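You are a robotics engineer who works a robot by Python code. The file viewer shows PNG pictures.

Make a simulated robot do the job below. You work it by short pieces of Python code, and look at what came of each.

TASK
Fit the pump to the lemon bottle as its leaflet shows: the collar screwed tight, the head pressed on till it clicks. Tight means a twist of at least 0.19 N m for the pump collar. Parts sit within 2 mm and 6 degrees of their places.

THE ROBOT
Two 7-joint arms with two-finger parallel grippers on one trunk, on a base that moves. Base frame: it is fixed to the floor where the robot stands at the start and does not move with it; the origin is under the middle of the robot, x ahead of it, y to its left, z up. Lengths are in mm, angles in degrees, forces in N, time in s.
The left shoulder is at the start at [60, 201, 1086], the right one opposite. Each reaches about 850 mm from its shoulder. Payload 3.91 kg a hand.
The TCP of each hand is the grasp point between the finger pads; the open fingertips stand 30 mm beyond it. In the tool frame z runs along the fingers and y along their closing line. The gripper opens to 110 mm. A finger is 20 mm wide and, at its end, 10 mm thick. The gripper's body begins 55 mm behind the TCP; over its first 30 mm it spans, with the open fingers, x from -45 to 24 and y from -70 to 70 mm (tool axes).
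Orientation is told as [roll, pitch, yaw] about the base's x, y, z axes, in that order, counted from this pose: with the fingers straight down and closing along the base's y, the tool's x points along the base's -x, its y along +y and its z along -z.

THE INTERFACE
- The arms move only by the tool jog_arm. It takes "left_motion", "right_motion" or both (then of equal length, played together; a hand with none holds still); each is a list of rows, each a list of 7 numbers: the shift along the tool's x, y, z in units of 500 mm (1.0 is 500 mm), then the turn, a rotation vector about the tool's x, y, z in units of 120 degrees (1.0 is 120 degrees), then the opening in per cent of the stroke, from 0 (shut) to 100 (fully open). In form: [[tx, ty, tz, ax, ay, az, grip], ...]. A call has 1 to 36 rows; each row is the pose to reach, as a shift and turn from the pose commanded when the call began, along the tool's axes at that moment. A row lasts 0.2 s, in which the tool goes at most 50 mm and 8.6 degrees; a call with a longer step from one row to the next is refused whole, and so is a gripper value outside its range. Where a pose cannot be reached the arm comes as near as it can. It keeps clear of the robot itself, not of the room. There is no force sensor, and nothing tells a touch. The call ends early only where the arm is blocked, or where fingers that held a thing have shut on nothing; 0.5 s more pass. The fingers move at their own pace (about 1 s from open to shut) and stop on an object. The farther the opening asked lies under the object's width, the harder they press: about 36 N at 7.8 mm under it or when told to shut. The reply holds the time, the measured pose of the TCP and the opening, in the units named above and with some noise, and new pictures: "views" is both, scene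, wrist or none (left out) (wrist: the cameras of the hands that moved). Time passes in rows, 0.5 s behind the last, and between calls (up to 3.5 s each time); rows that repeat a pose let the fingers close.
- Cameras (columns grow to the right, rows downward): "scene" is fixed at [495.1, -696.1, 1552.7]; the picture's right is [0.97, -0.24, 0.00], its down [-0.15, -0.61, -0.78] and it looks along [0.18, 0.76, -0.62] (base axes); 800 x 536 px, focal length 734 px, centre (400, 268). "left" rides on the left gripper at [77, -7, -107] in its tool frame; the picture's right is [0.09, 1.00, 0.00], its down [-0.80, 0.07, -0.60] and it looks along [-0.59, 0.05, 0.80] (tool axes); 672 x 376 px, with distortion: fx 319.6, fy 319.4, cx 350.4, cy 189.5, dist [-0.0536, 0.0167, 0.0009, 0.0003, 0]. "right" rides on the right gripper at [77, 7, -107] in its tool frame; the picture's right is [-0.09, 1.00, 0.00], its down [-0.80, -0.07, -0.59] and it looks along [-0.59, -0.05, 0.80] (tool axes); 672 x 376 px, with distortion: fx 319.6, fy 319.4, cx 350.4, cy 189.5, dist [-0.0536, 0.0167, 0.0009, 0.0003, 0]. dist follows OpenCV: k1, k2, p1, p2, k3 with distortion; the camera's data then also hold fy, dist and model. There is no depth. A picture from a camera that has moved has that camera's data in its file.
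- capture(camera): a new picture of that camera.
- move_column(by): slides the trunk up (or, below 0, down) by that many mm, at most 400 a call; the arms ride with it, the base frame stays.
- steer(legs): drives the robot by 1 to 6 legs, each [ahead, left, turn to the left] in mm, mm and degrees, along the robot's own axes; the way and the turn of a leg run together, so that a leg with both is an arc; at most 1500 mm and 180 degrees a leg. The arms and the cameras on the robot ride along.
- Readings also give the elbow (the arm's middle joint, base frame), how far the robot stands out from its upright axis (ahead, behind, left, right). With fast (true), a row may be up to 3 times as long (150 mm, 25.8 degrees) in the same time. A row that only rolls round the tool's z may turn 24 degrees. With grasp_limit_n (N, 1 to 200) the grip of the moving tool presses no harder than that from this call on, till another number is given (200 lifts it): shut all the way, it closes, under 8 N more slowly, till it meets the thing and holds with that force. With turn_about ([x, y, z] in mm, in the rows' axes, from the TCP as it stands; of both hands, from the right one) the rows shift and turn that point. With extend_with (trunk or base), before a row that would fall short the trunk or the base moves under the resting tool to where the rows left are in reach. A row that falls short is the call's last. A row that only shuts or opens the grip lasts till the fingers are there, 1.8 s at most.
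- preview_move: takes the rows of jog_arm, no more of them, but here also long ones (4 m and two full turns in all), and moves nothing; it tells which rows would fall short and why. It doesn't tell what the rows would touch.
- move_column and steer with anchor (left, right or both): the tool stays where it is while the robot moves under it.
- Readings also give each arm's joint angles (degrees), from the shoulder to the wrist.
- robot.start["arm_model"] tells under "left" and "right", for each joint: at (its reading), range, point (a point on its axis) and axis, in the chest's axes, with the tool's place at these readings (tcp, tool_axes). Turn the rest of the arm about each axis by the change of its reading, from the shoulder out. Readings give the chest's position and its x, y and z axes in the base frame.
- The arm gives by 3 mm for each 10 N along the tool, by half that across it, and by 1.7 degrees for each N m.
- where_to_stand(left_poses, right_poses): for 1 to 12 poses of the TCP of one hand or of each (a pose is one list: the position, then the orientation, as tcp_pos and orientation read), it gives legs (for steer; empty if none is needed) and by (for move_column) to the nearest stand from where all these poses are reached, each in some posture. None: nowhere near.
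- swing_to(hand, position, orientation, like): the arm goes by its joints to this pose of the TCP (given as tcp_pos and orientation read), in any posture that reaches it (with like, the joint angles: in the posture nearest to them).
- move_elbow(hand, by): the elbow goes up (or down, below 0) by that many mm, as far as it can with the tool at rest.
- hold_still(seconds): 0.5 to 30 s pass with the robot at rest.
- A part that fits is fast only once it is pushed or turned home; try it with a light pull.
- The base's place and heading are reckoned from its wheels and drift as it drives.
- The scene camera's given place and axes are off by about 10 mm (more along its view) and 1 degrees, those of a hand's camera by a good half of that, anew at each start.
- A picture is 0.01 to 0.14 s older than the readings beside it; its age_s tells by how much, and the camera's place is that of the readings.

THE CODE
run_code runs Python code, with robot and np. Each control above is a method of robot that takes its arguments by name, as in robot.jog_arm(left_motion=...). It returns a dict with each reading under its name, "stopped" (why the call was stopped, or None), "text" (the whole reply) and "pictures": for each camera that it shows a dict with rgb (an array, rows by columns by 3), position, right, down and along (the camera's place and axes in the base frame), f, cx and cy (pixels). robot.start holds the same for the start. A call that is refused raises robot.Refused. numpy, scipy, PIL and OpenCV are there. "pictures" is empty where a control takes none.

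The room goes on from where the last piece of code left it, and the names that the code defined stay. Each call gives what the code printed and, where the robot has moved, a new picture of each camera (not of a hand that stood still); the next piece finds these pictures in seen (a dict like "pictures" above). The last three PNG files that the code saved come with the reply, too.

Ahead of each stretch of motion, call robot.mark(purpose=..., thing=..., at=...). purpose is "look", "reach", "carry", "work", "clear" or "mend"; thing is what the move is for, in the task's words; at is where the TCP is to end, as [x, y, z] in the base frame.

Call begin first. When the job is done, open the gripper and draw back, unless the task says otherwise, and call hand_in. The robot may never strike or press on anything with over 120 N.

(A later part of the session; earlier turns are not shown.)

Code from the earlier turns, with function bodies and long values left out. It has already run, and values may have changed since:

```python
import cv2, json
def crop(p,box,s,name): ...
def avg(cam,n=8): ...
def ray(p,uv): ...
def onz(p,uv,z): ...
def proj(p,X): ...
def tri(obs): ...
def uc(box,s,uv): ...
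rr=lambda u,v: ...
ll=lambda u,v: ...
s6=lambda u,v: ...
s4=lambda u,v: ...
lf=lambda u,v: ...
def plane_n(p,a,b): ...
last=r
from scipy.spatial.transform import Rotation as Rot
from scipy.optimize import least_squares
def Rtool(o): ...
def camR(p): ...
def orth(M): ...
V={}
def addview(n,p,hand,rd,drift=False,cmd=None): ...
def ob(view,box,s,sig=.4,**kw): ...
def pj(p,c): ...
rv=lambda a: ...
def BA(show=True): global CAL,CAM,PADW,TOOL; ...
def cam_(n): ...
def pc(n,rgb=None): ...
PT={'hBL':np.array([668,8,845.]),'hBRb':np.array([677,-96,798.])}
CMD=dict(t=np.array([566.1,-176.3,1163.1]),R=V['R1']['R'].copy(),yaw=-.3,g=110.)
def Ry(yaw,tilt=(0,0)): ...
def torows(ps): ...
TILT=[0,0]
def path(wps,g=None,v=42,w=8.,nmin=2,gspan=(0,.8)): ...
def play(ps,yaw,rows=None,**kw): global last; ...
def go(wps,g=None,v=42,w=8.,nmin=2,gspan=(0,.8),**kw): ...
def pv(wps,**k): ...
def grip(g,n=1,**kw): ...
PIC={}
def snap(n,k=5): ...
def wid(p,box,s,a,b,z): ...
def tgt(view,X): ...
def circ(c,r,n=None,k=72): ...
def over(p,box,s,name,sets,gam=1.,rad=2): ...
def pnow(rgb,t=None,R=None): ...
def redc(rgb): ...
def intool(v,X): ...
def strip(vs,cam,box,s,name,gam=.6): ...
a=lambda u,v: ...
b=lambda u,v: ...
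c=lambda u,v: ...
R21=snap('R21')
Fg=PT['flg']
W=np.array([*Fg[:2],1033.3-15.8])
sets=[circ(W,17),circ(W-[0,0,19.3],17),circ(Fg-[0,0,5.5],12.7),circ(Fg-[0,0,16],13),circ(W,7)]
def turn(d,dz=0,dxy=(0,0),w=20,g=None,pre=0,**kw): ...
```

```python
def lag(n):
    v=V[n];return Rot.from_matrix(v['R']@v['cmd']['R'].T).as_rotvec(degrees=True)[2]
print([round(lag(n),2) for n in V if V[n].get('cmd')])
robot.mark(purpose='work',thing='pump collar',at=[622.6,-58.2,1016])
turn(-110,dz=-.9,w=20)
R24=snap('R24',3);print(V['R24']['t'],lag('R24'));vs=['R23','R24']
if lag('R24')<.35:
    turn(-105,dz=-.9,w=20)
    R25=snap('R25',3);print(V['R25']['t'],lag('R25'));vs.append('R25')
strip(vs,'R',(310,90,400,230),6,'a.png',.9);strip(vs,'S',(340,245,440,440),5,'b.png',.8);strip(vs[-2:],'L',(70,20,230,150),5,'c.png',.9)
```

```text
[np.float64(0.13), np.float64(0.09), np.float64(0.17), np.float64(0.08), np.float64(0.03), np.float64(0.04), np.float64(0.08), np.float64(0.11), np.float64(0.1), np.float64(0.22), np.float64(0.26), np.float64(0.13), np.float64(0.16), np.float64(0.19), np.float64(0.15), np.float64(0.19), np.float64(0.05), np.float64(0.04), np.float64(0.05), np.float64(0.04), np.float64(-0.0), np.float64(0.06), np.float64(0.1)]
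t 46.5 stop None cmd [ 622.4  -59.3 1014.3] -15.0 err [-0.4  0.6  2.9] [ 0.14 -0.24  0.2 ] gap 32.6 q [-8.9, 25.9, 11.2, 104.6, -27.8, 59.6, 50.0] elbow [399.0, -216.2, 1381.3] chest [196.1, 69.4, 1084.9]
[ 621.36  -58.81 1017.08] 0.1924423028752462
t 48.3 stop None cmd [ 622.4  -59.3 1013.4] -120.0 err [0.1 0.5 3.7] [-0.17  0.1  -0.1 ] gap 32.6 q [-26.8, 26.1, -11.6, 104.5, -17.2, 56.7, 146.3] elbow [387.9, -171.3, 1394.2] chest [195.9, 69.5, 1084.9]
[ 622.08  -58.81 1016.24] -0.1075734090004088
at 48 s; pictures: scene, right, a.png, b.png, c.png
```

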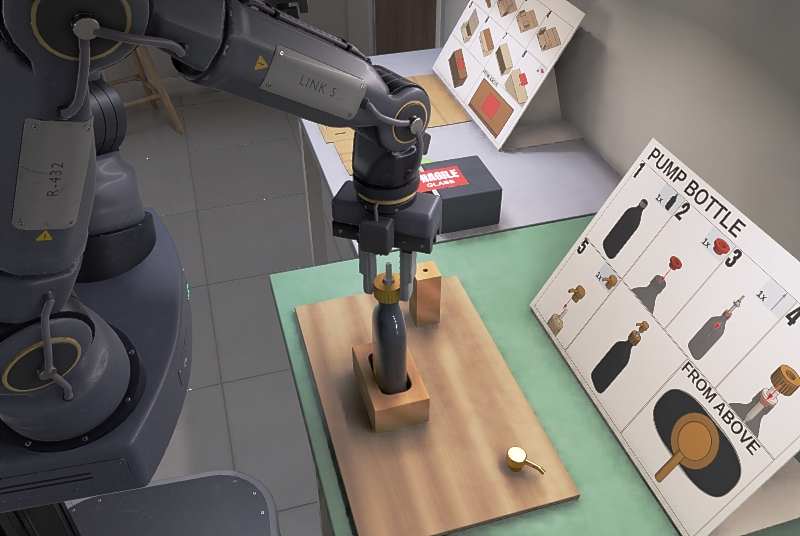

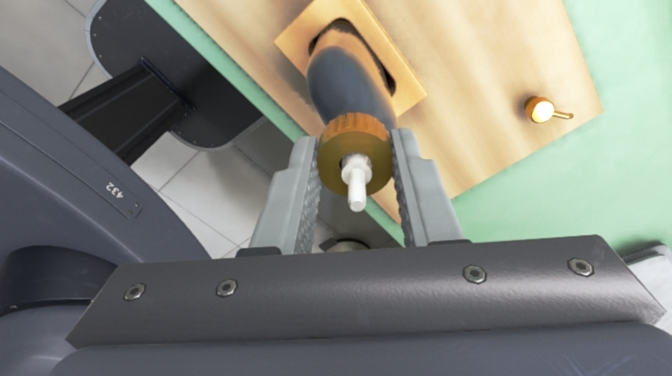

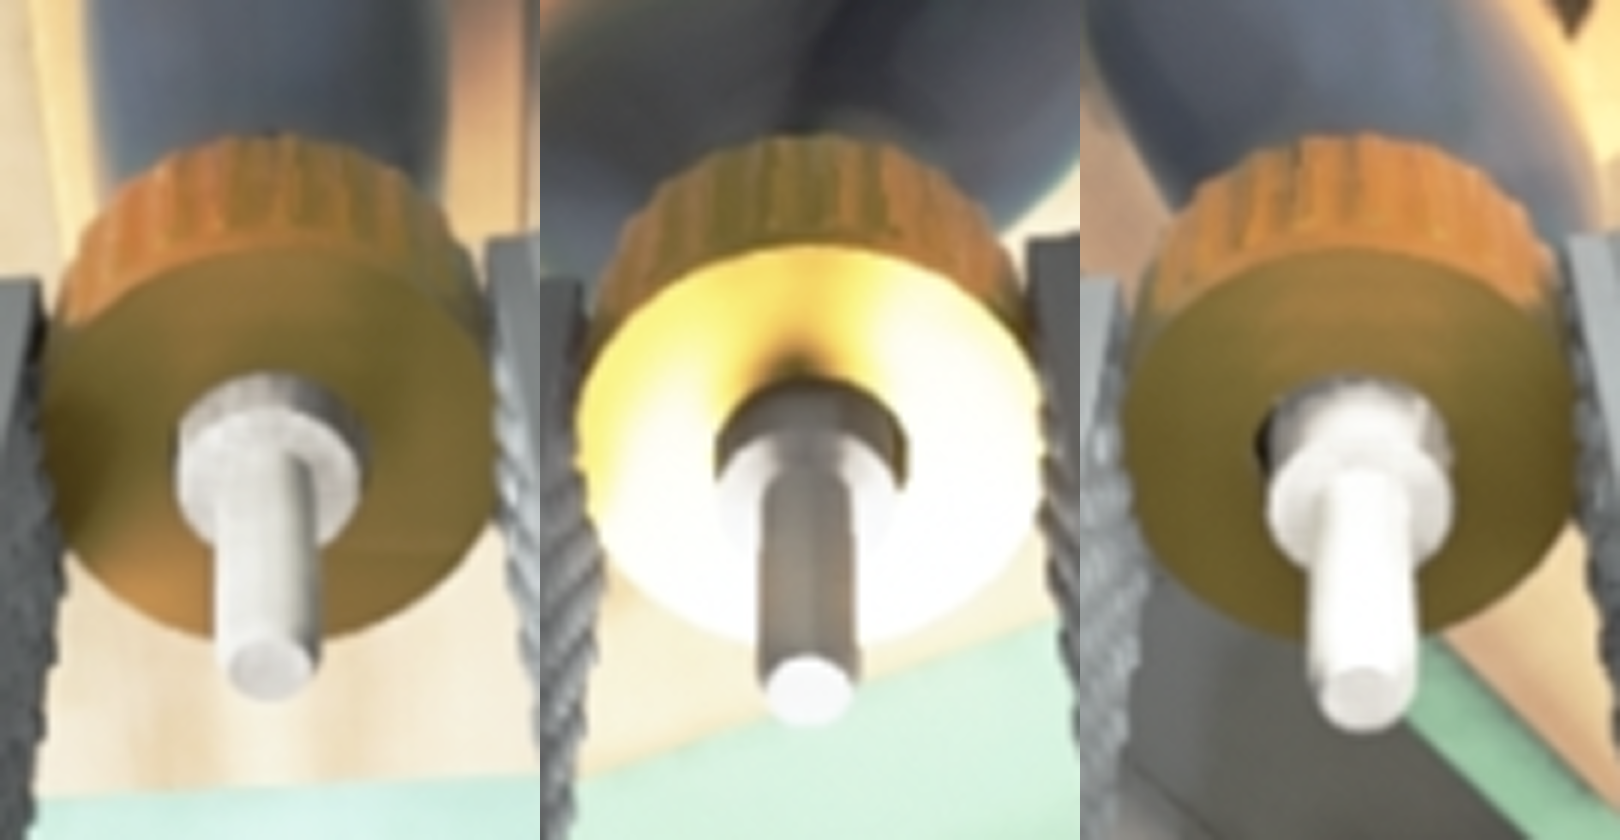

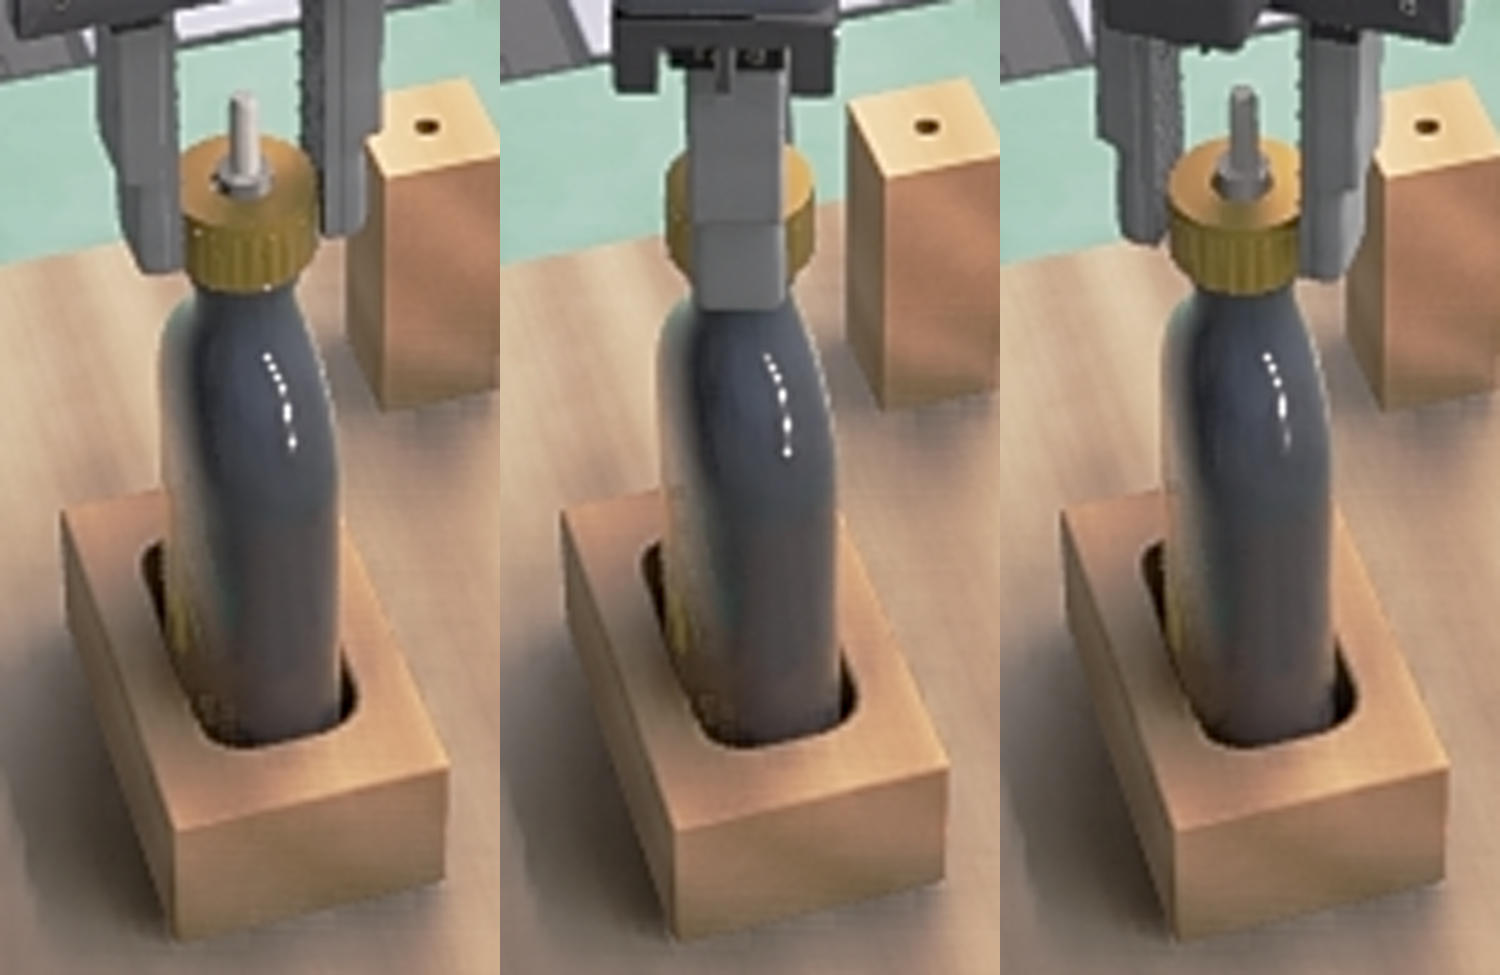

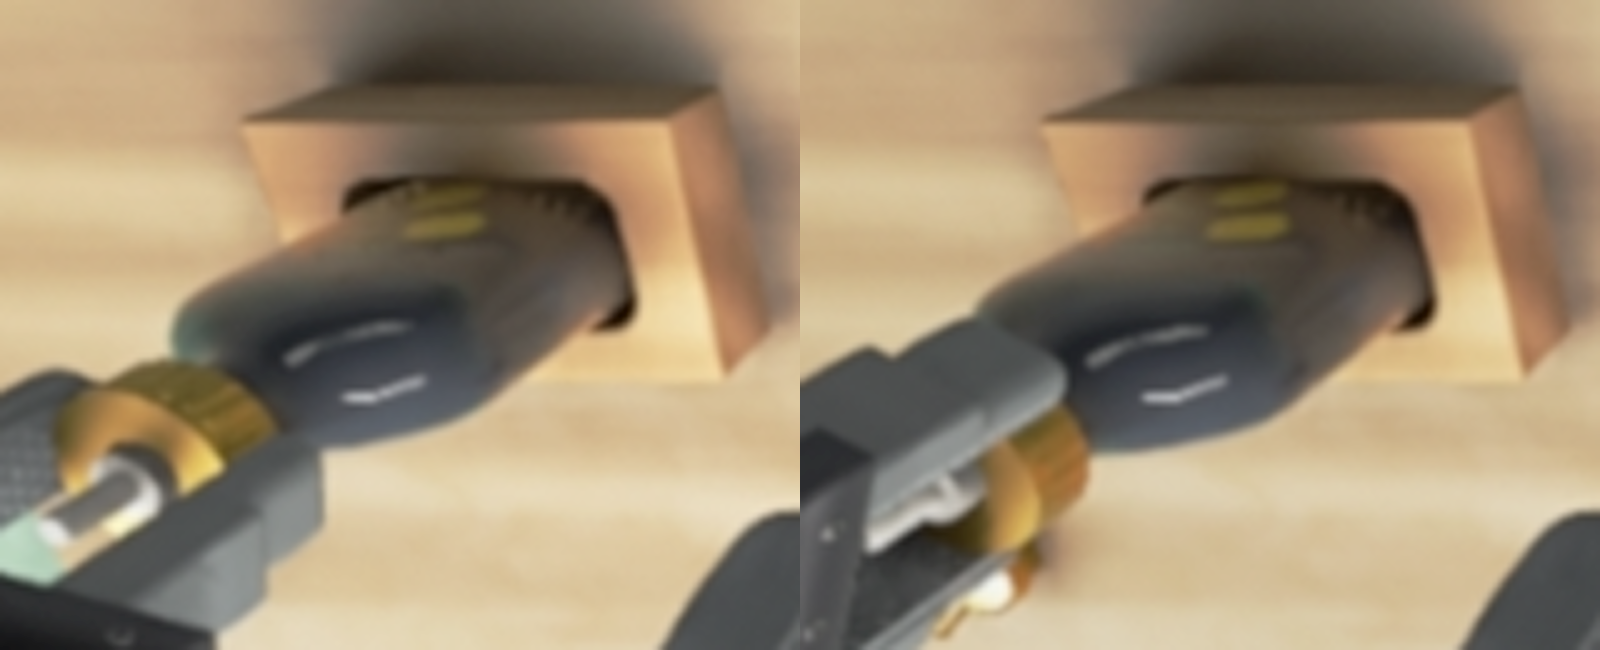

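```python
robot.mark(purpose='work',thing='pump collar',at=[622.6,-58.2,1016])
t_=CMD['t']+[.2,.3,1.5]
play([(t_,CMD['R'],48)]*2,CMD['yaw'])
assert last['right_finger_gap']>40
turn(305,w=23)
R26=snap('R26',3);print(V['R26']['t'],lag('R26'))
over(pnow(R26['rgb']),(285,80,425,230),7,'a.png',[circ([0,0,15.8],17),circ([0,0,35],17),circ([0,0,-10.5],3.4)],.9)
strip(['R25','R26'],'S',(340,245,440,440),5,'b.png',.8)
```

```text
t 49.2 stop None cmd [ 622.6  -59.  1014.9] -120.0 err [-1.2  0.9  1.2] [-0.21  0.24 -0.1 ] gap 47.7 q [-26.8, 26.2, -11.6, 104.6, -17.1, 56.7, 146.4] elbow [387.9, -176.5, 1393.9] chest [196.3, 69.4, 1084.9]
t 52.6 stop None cmd [ 622.6  -59.  1014.9] 185.0 err [0.3 1.3 2.9] [ 0.01 -0.1   0.1 ] gap 47.7 q [18.9, 34.5, 49.4, 104.5, -46.6, 70.5, -134.4] elbow [433.4, -285.0, 1326.8] chest [196.5, 69.1, 1084.9]
[ 622.12  -58.01 1016.73] 0.12782809281502935
at 53 s; pictures: scene, right, a.png, b.png
```

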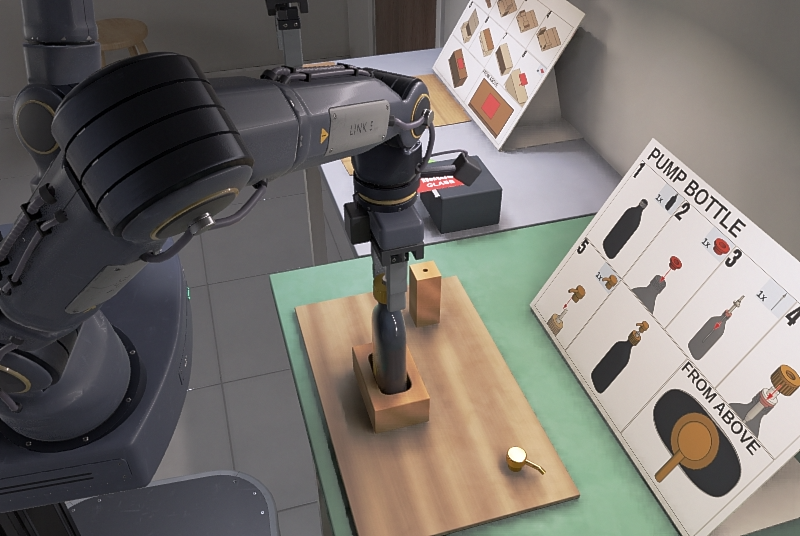

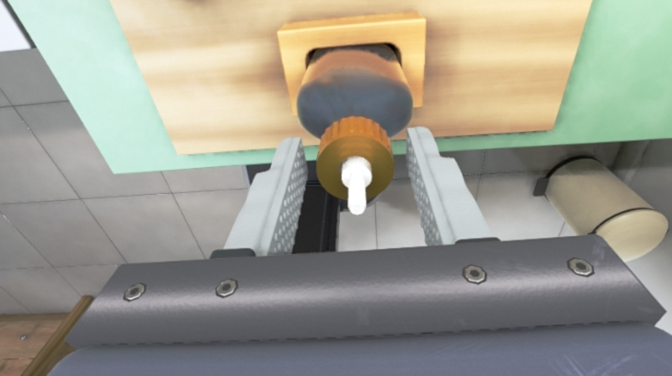

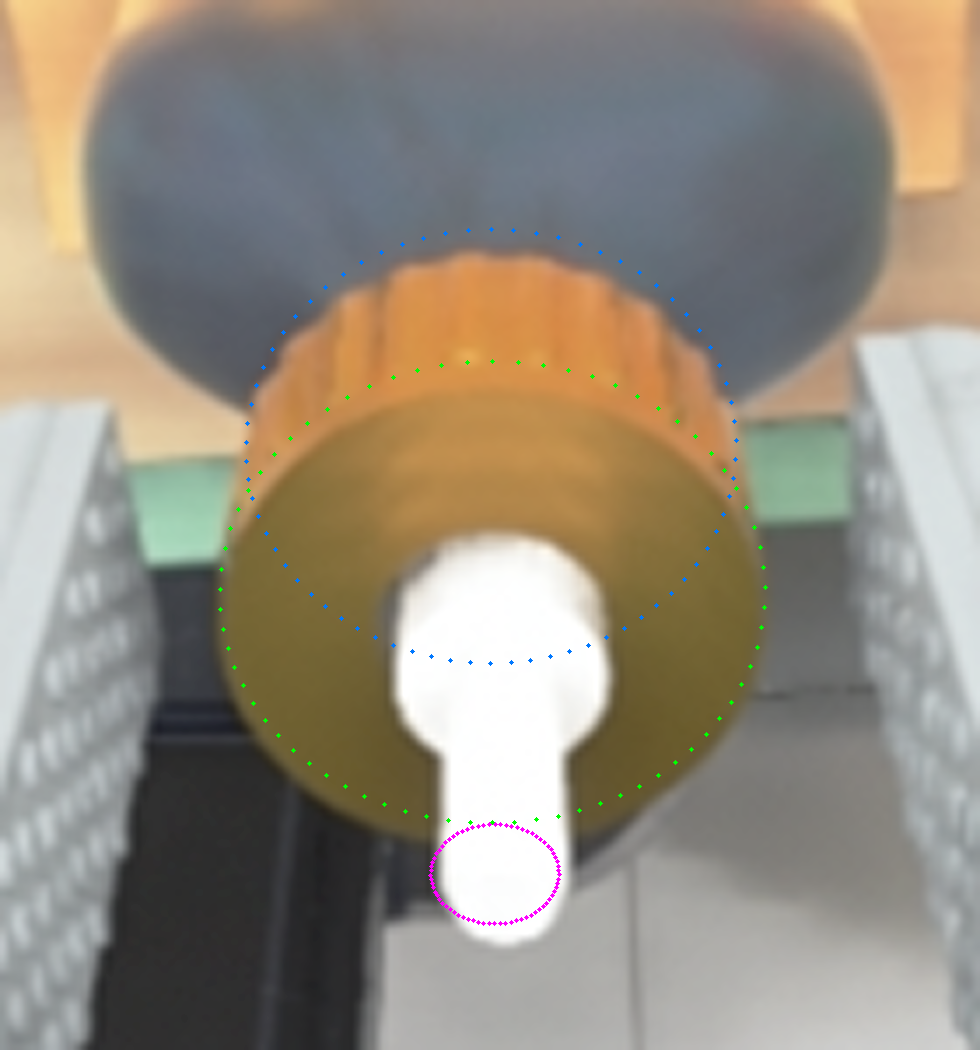

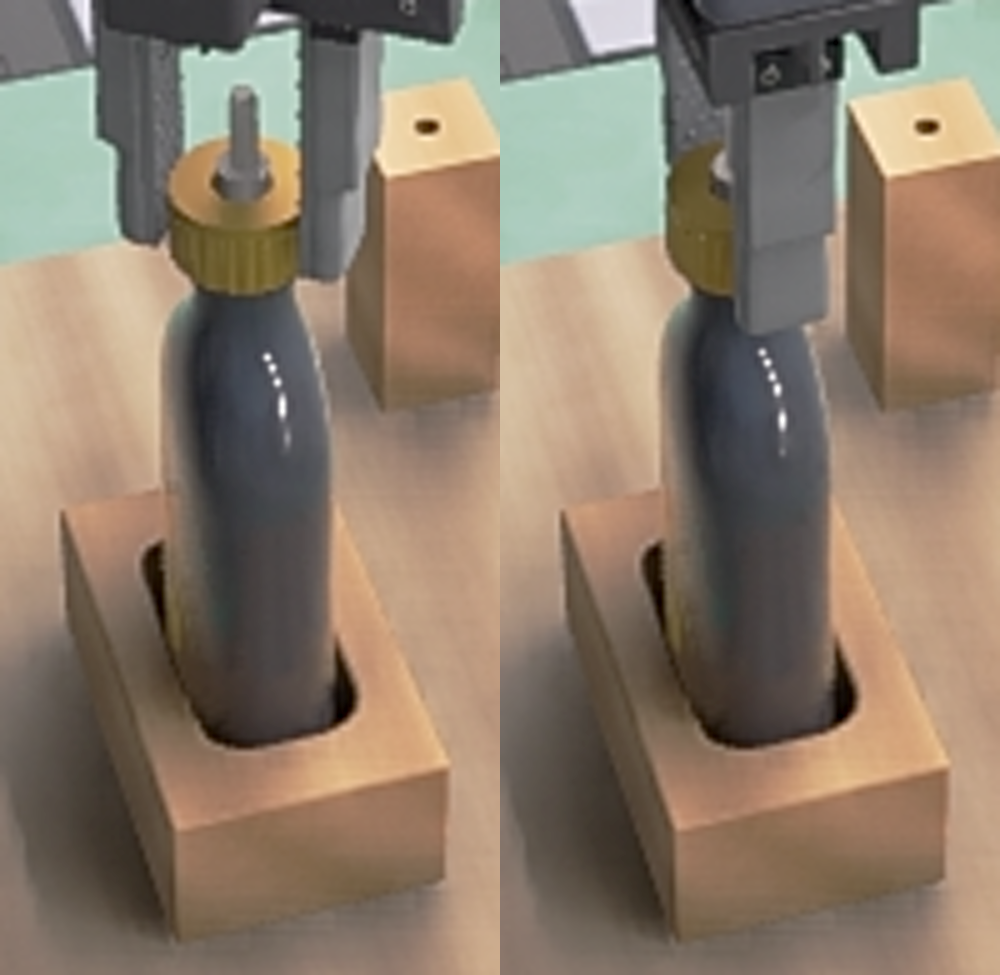

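```python
robot.mark(purpose='work',thing='pump collar',at=[621.8,-58.2,1015])
t_=CMD['t']+[-1.4,-.1,0]
play([(t_,CMD['R'],44),(t_,CMD['R'],0)],CMD['yaw'],grasp_limit_n=12)
snap('T0',3);vs=['T0'];print(lag('T0'))
assert 30<last['right_finger_gap']<35
for i,d in enumerate([120,70,60,55]):
    turn(-d,dz=-3.1*d/360,dxy=(1.3*d/305,0),pre=-1 if i==0 else 0,w=20 if i==0 else 15)
    n='T%d'%(i+1);snap(n,3);vs.append(n);print(n,V[n]['t'],lag(n))
    if lag(n)>.33 or last['stopped']: break
strip(vs[-3:],'R',(310,90,400,235),6,'a.png',.9);strip(vs[-3:],'S',(340,245,440,440),5,'b.png',.8);strip([vs[0],vs[-1]],'L',(70,20,230,150),5,'c.png',.9)
```

```text
t 54.1 stop None cmd [ 621.2  -59.1 1014.9] 185.0 err [0.6 0.7 1.2] [0.09 0.11 0.3 ] gap 34.4 q [18.9, 34.4, 49.4, 104.7, -46.4, 70.6, -134.5] elbow [433.4, -285.0, 1326.8] chest [196.4, 69.2, 1084.9]
0.2472381631548743
t 55.9 stop None cmd [ 621.71  -59.1  1012.87] 65.0 err [0.29 1.6  2.13] [ 0.05 -0.13 -0.  ] gap 34.4 q [2.2, 27.7, 25.6, 104.8, -34.6, 62.5, -23.8] elbow [412.5, -241.2, 1363.2] chest [196.3, 69.4, 1084.7]
T1 [ 621.85  -57.43 1015.51] -0.03505681953759955
t 57.5 stop None cmd [ 622.01  -59.1  1012.26] -5.0 err [0.19 1.3  2.24] [-0.12 -0.19 -0.  ] gap 34.4 q [-7.6, 26.3, 12.9, 104.8, -28.8, 60.0, 41.3] elbow [401.6, -217.5, 1379.4] chest [195.5, 71.2, 1083.9]
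T2 [ 621.37  -58.35 1014.6 ] -0.01788680834814174
t 59.1 stop None cmd [ 622.27  -59.1  1011.75] -65.0 err [-0.97  1.7   2.05] [-0.14 -0.18  0.1 ] gap 33.1 q [-17.6, 25.8, 0.1, 104.9, -23.1, 57.6, 96.3] elbow [392.1, -199.2, 1386.9] chest [195.6, 71.1, 1083.9]
T3 [ 621.25  -57.4  1013.5 ] 0.0901190761642474
t 60.5 stop None cmd [ 622.5   -59.1  1011.27] -120.0 err [0.1  1.5  1.93] [-0.04  0.14  0.6 ] gap 34.3 q [-25.1, 26.5, -9.7, 104.7, -17.9, 56.2, 146.3] elbow [388.0, -172.7, 1391.9] chest [196.5, 69.4, 1085.9]
T4 [ 622.14  -57.58 1012.72] 0.6009798184578973
at 61 s; pictures: scene, right, a.png, b.png, c.png
```

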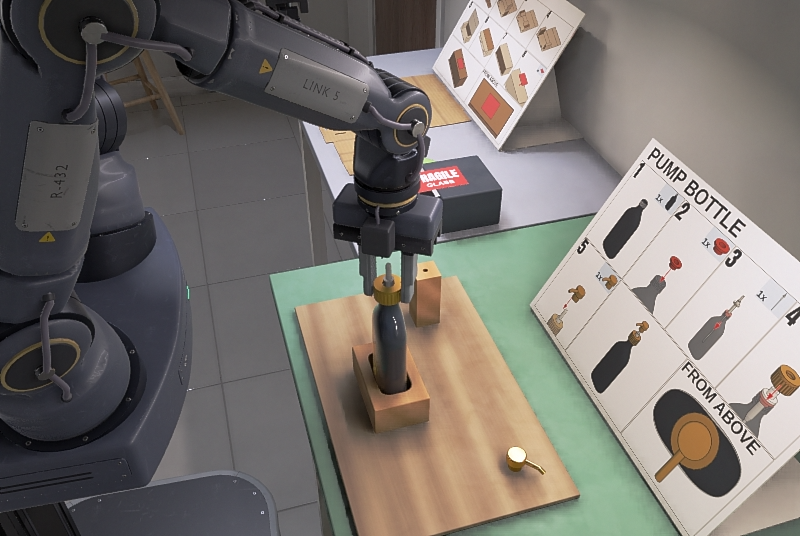

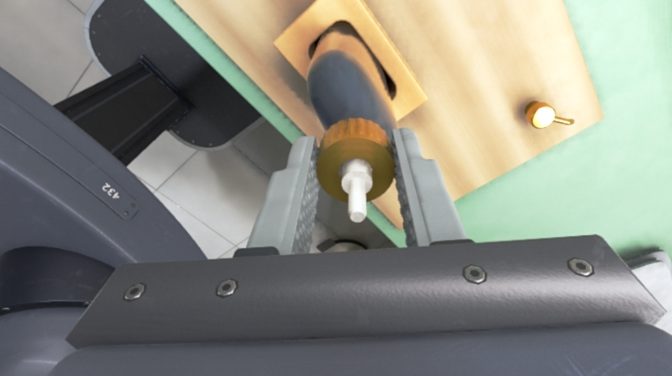

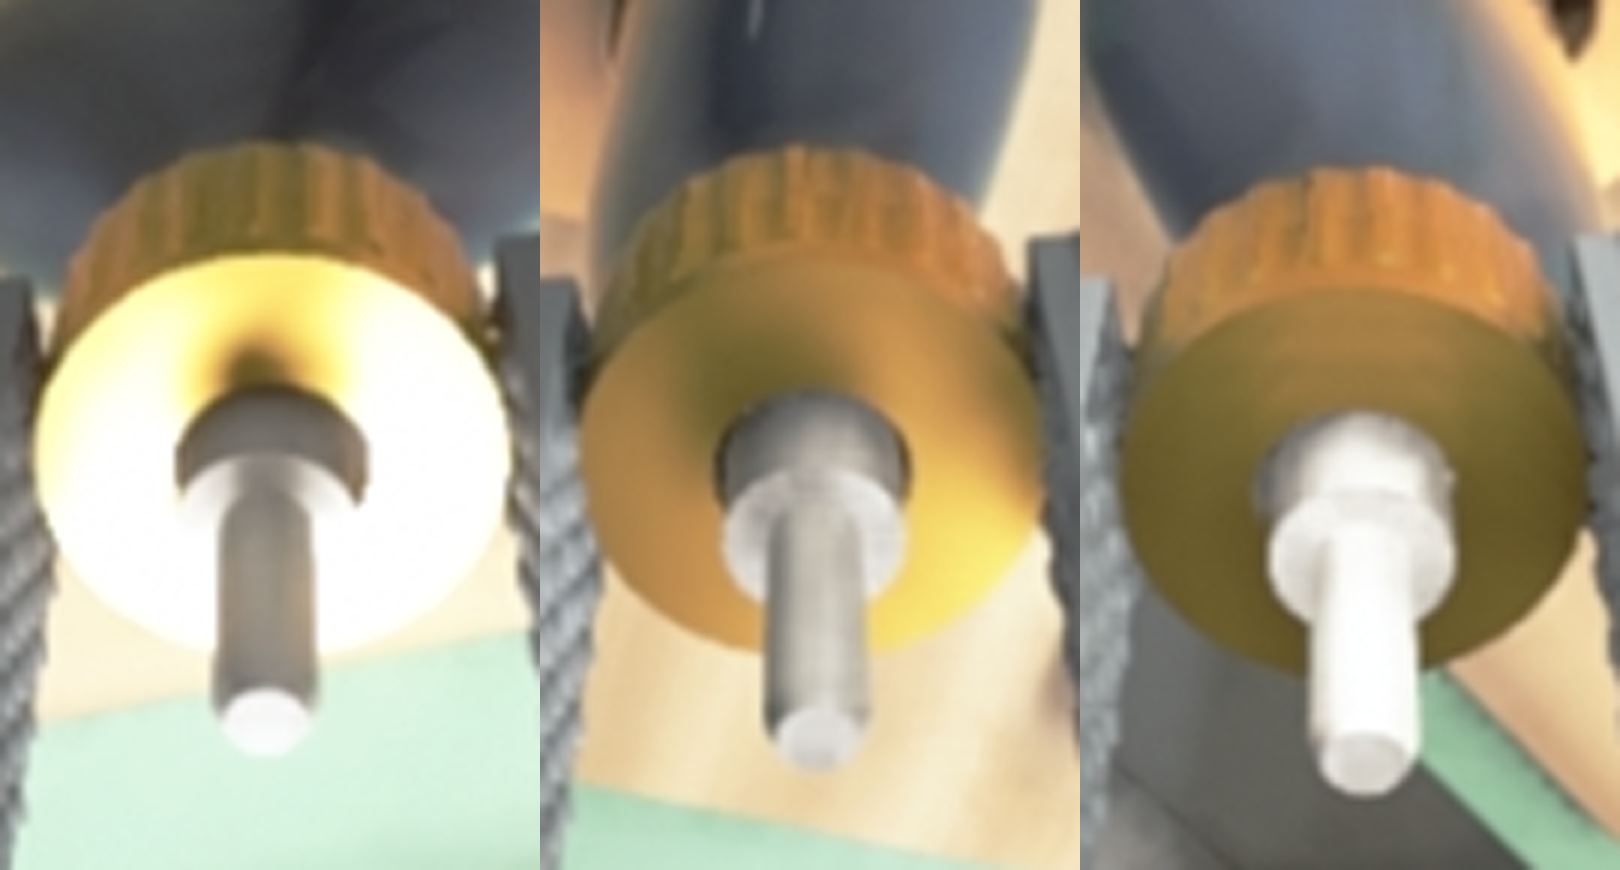

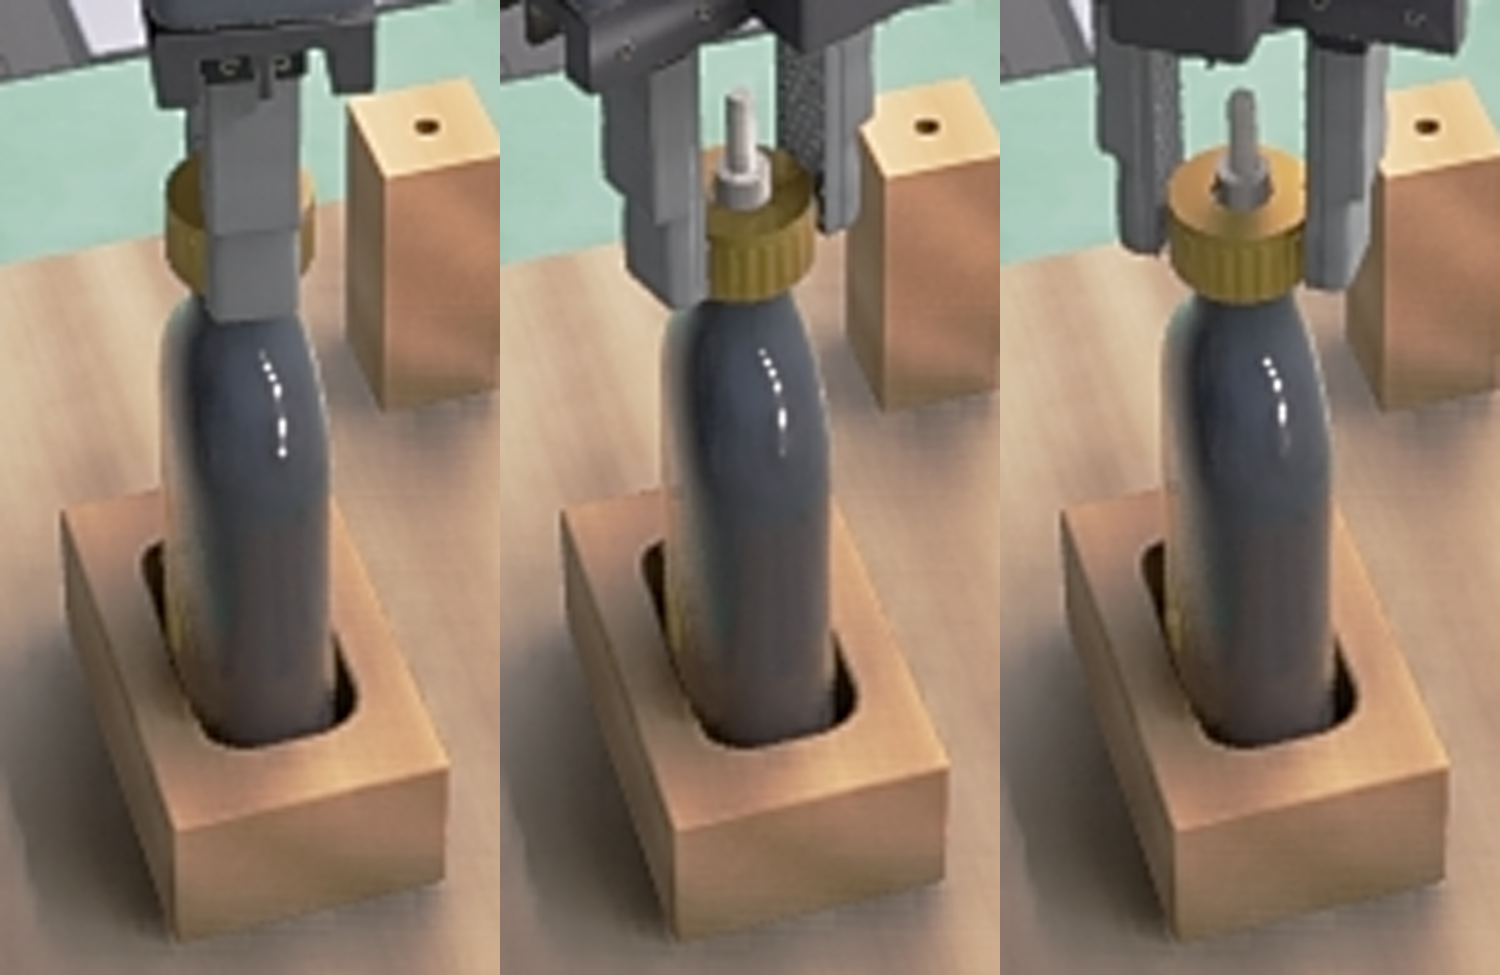

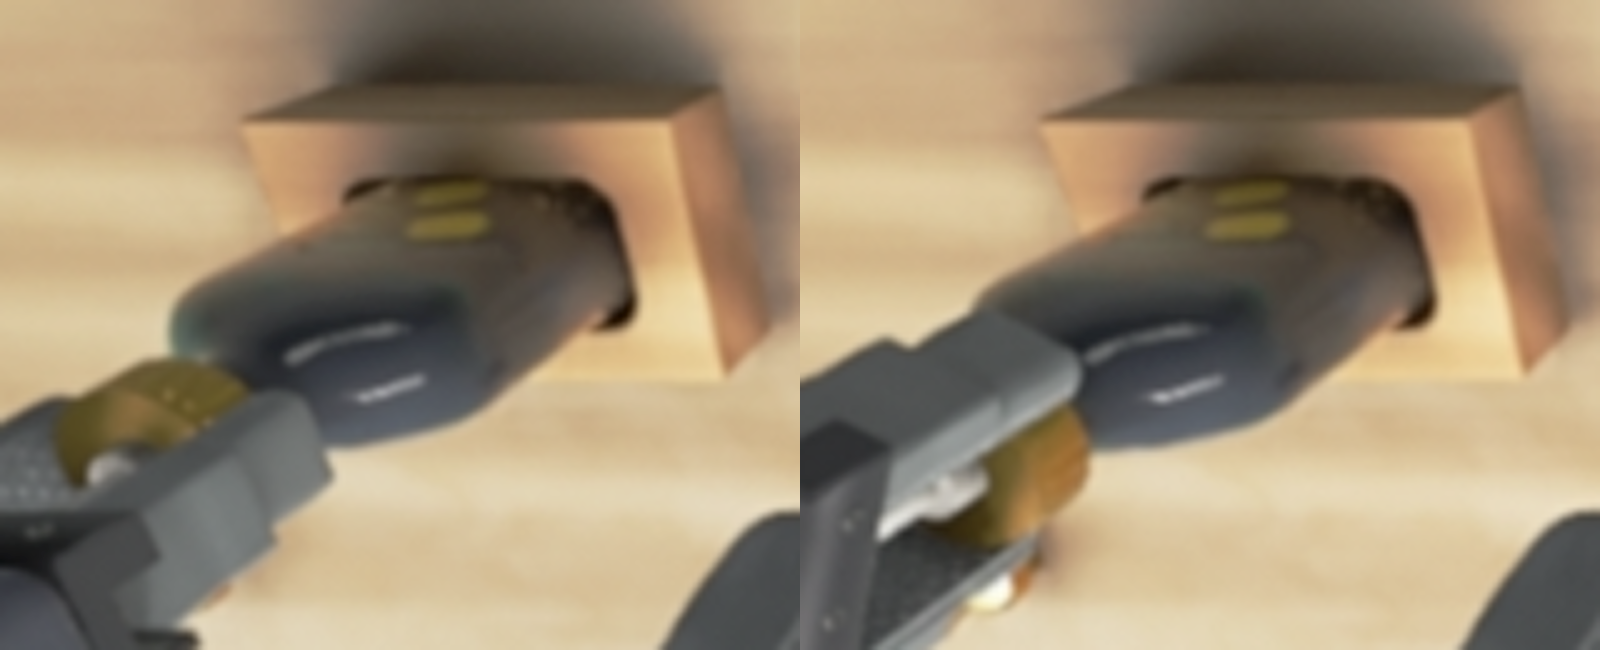

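```python
robot.mark(purpose='clear',thing='pump collar',at=CMD['t'].tolist())
play([(CMD['t'],CMD['R'],48)]*2,CMD['yaw'])
snap('T5');print('lag open',lag('T5'),'twist',(lag('T4')-lag('T5'))/1.7)
strip(['T4','T5'],'R',(300,90,410,235),6,'c.png',.9)
Hd=PT['head']
def headsets(top,ang,dn=np.array([0,0,-1.]),ax=None):
    d=np.array([np.cos(np.radians(ang)),np.sin(np.radians(ang)),0])
    return [circ(top+dn,11.7,k=48),circ(top+12*dn,11.7,k=48),circ(top+22.8*dn,8,k=36),np.array([top+5*dn+d*r for r in range(12,30,2)]+[top+(5+.6*(r-28))*dn+d*r for r in range(30,38,2)])]
over(pc('R4'),(155,160,245,245),12,'a.png',headsets(Hd,-48));over(pc('S'),(495,435,555,485),18,'b.png',headsets(Hd,-48))
```

```text
t 61.6 stop None cmd [ 622.5   -59.1  1011.27] -120.0 err [-0.1   0.9   1.33] [0.1  0.17 0.1 ] gap 48.3 q [-25.2, 26.4, -9.9, 104.7, -17.8, 56.3, 146.6] elbow [388.0, -172.7, 1391.9] chest [196.5, 69.3, 1085.9]
lag open 0.07276976261557849 twist 0.3107117975543052
at 62 s; pictures: scene, right, c.png, a.png, b.png
```

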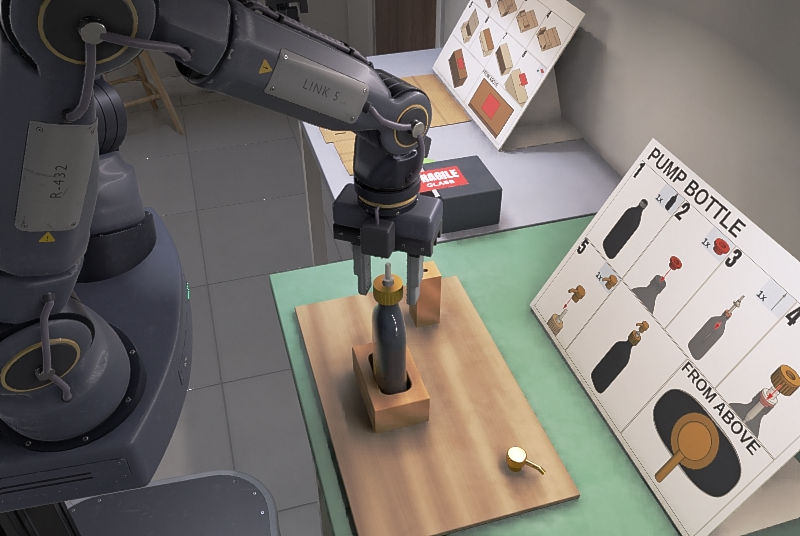

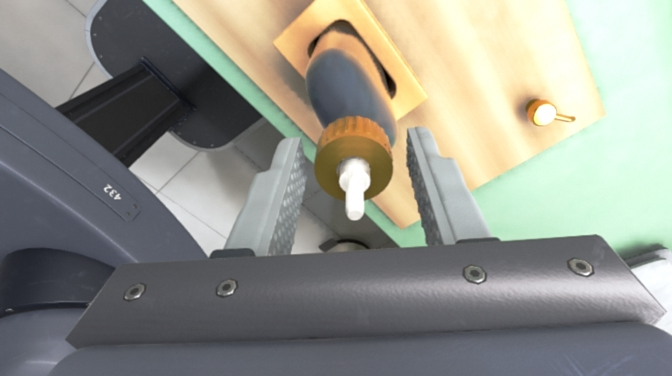

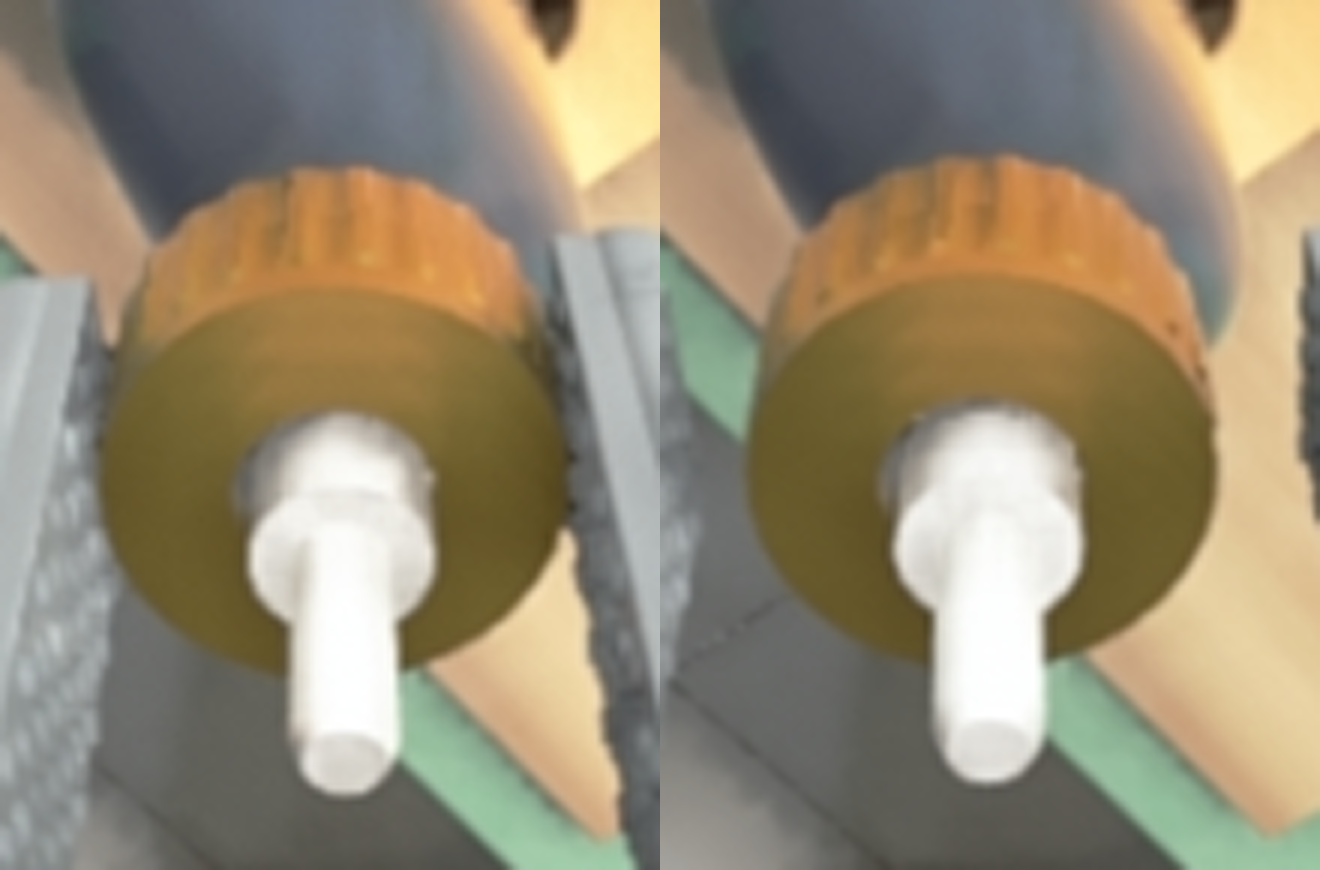

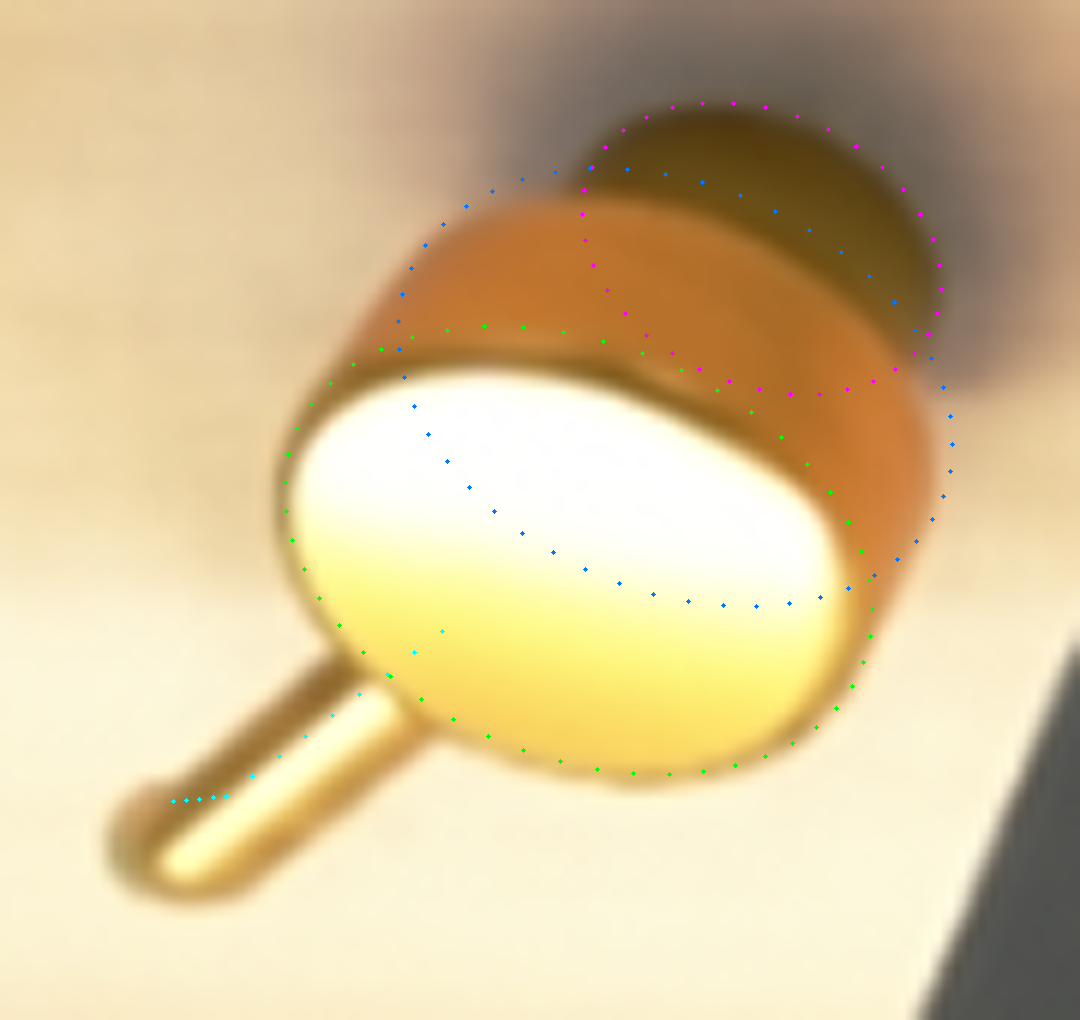

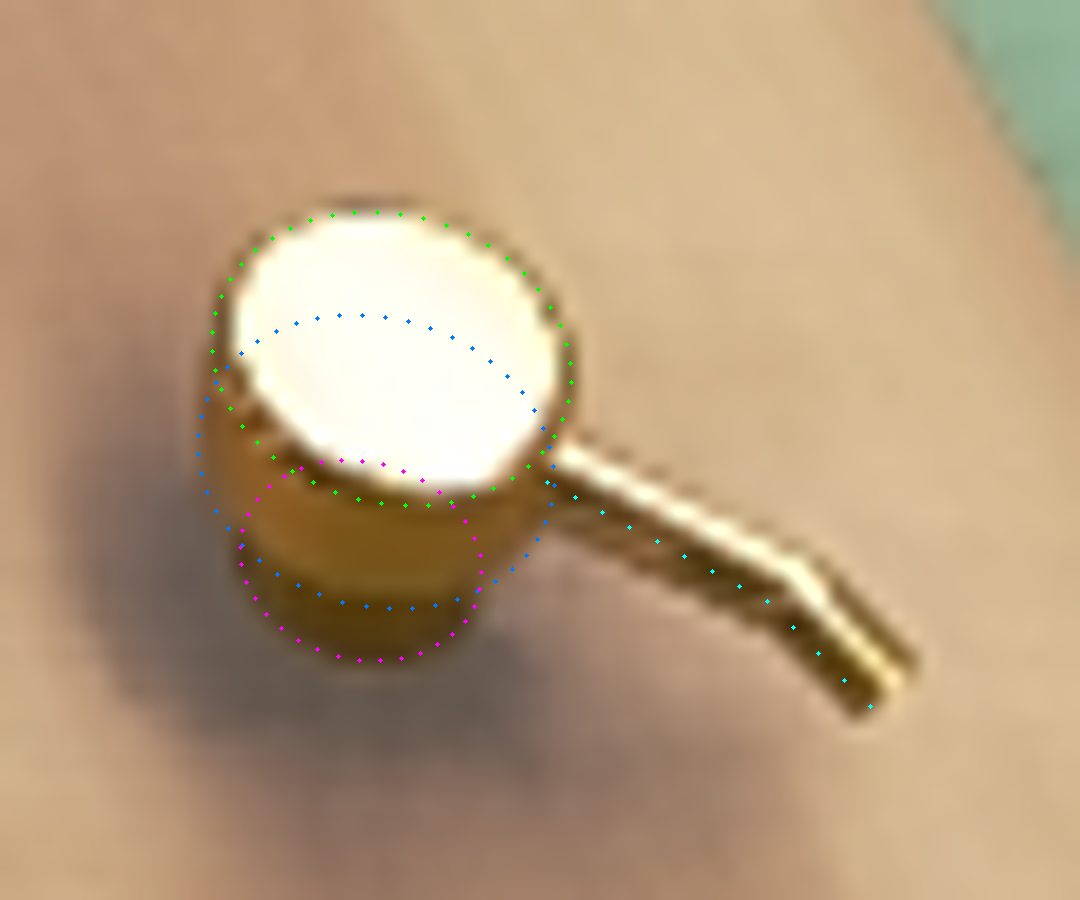

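```python
def relpose(a,b):
    A=cv2.cvtColor(PIC[a]['R']['rgb'],cv2.COLOR_RGB2GRAY);B=cv2.cvtColor(PIC[b]['R']['rgb'],cv2.COLOR_RGB2GRAY)
    B=np.clip(B*(A[:230,:220].mean()/B[:230,:220].mean()),0,255).astype(np.uint8)
    pts=[((274,41),850.6),((427,98),850.6),((604,118),806.5),((540,115),826),((570,122),824),((455,198),806.5),((92,26),250),((197,147),250),((228,143),250),((240,128),250),((104,66),250),((107,191),1000),((135,210),1000),((136,65),250),((183,108),250),((157,189),0),((216,170),0)]
    p0=np.float32([q[0] for q in pts]);p1,st,er=cv2.calcOpticalFlowPyrLK(A,B,p0[:,None],None,winSize=(17,17),maxLevel=1);p1=p1[:,0]
    t,R=V[a]['t'],V[a]['R'];P=np.array([onz(pnow(None,t,R),u,z) for u,z in pts]);ok=st[:,0]>0
    s=least_squares(lambda x:np.r_[((proj(pnow(None,t+x[:3],rv(x[3:])@R),P)-p1)[ok]/.1).ravel(),x[:3]/1],np.zeros(6),loss='cauchy')
    print(s.x,np.sqrt(np.diag(np.linalg.inv(s.jac.T@s.jac))),np.median(abs(s.fun))*.1)
relpose('T4','T5')
for n in ['R25','T0','T1','T2','T3','T4','T5']: print(n,V[n]['rd']['right_orientation'],V[n]['rd']['robot x, y, heading'],V[n]['rd']['chest axes'][0],lag(n))
strip(['T0','T1','T2'],'R',(310,100,400,235),6,'a.png',1);strip(['T3','T4','T5'],'S',(368,255,410,315),12,'b.png',.8)
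```

```text
[-0.28 -0.23  0.37 -0.05 -0.   -0.57] [0.08 0.04 0.06 0.01 0.01 0.01] 0.07864156566898828
R25 [0.0, -0.2, -120.1] [194.2, 73.7, -0.2] [1.0, -0.0031, -0.0011] -0.1075734090004088
T0 [-0.1, -0.1, -174.7] [194.2, 73.7, -0.2] [1.0, -0.0031, -0.0016] 0.2472381631548743
T1 [-0.1, -0.1, 65.0] [194.2, 73.7, -0.2] [1.0, -0.0031, -0.0015] -0.03505681953759955
T2 [-0.1, -0.2, -5.0] [194.2, 73.7, -0.2] [1.0, -0.0031, -0.0013] -0.01788680834814174
T3 [0.1, -0.2, -64.9] [194.2, 73.7, -0.2] [1.0, -0.0031, -0.0014] 0.0901190761642474
T4 [-0.1, -0.1, -119.4] [194.2, 73.7, -0.2] [1.0, -0.003, -0.0015] 0.6009798184578973
T5 [-0.2, 0.0, -119.9] [194.2, 73.7, -0.2] [1.0, -0.0032, -0.0015] 0.07276976261557849
at 62 s; pictures: a.png, b.png
```

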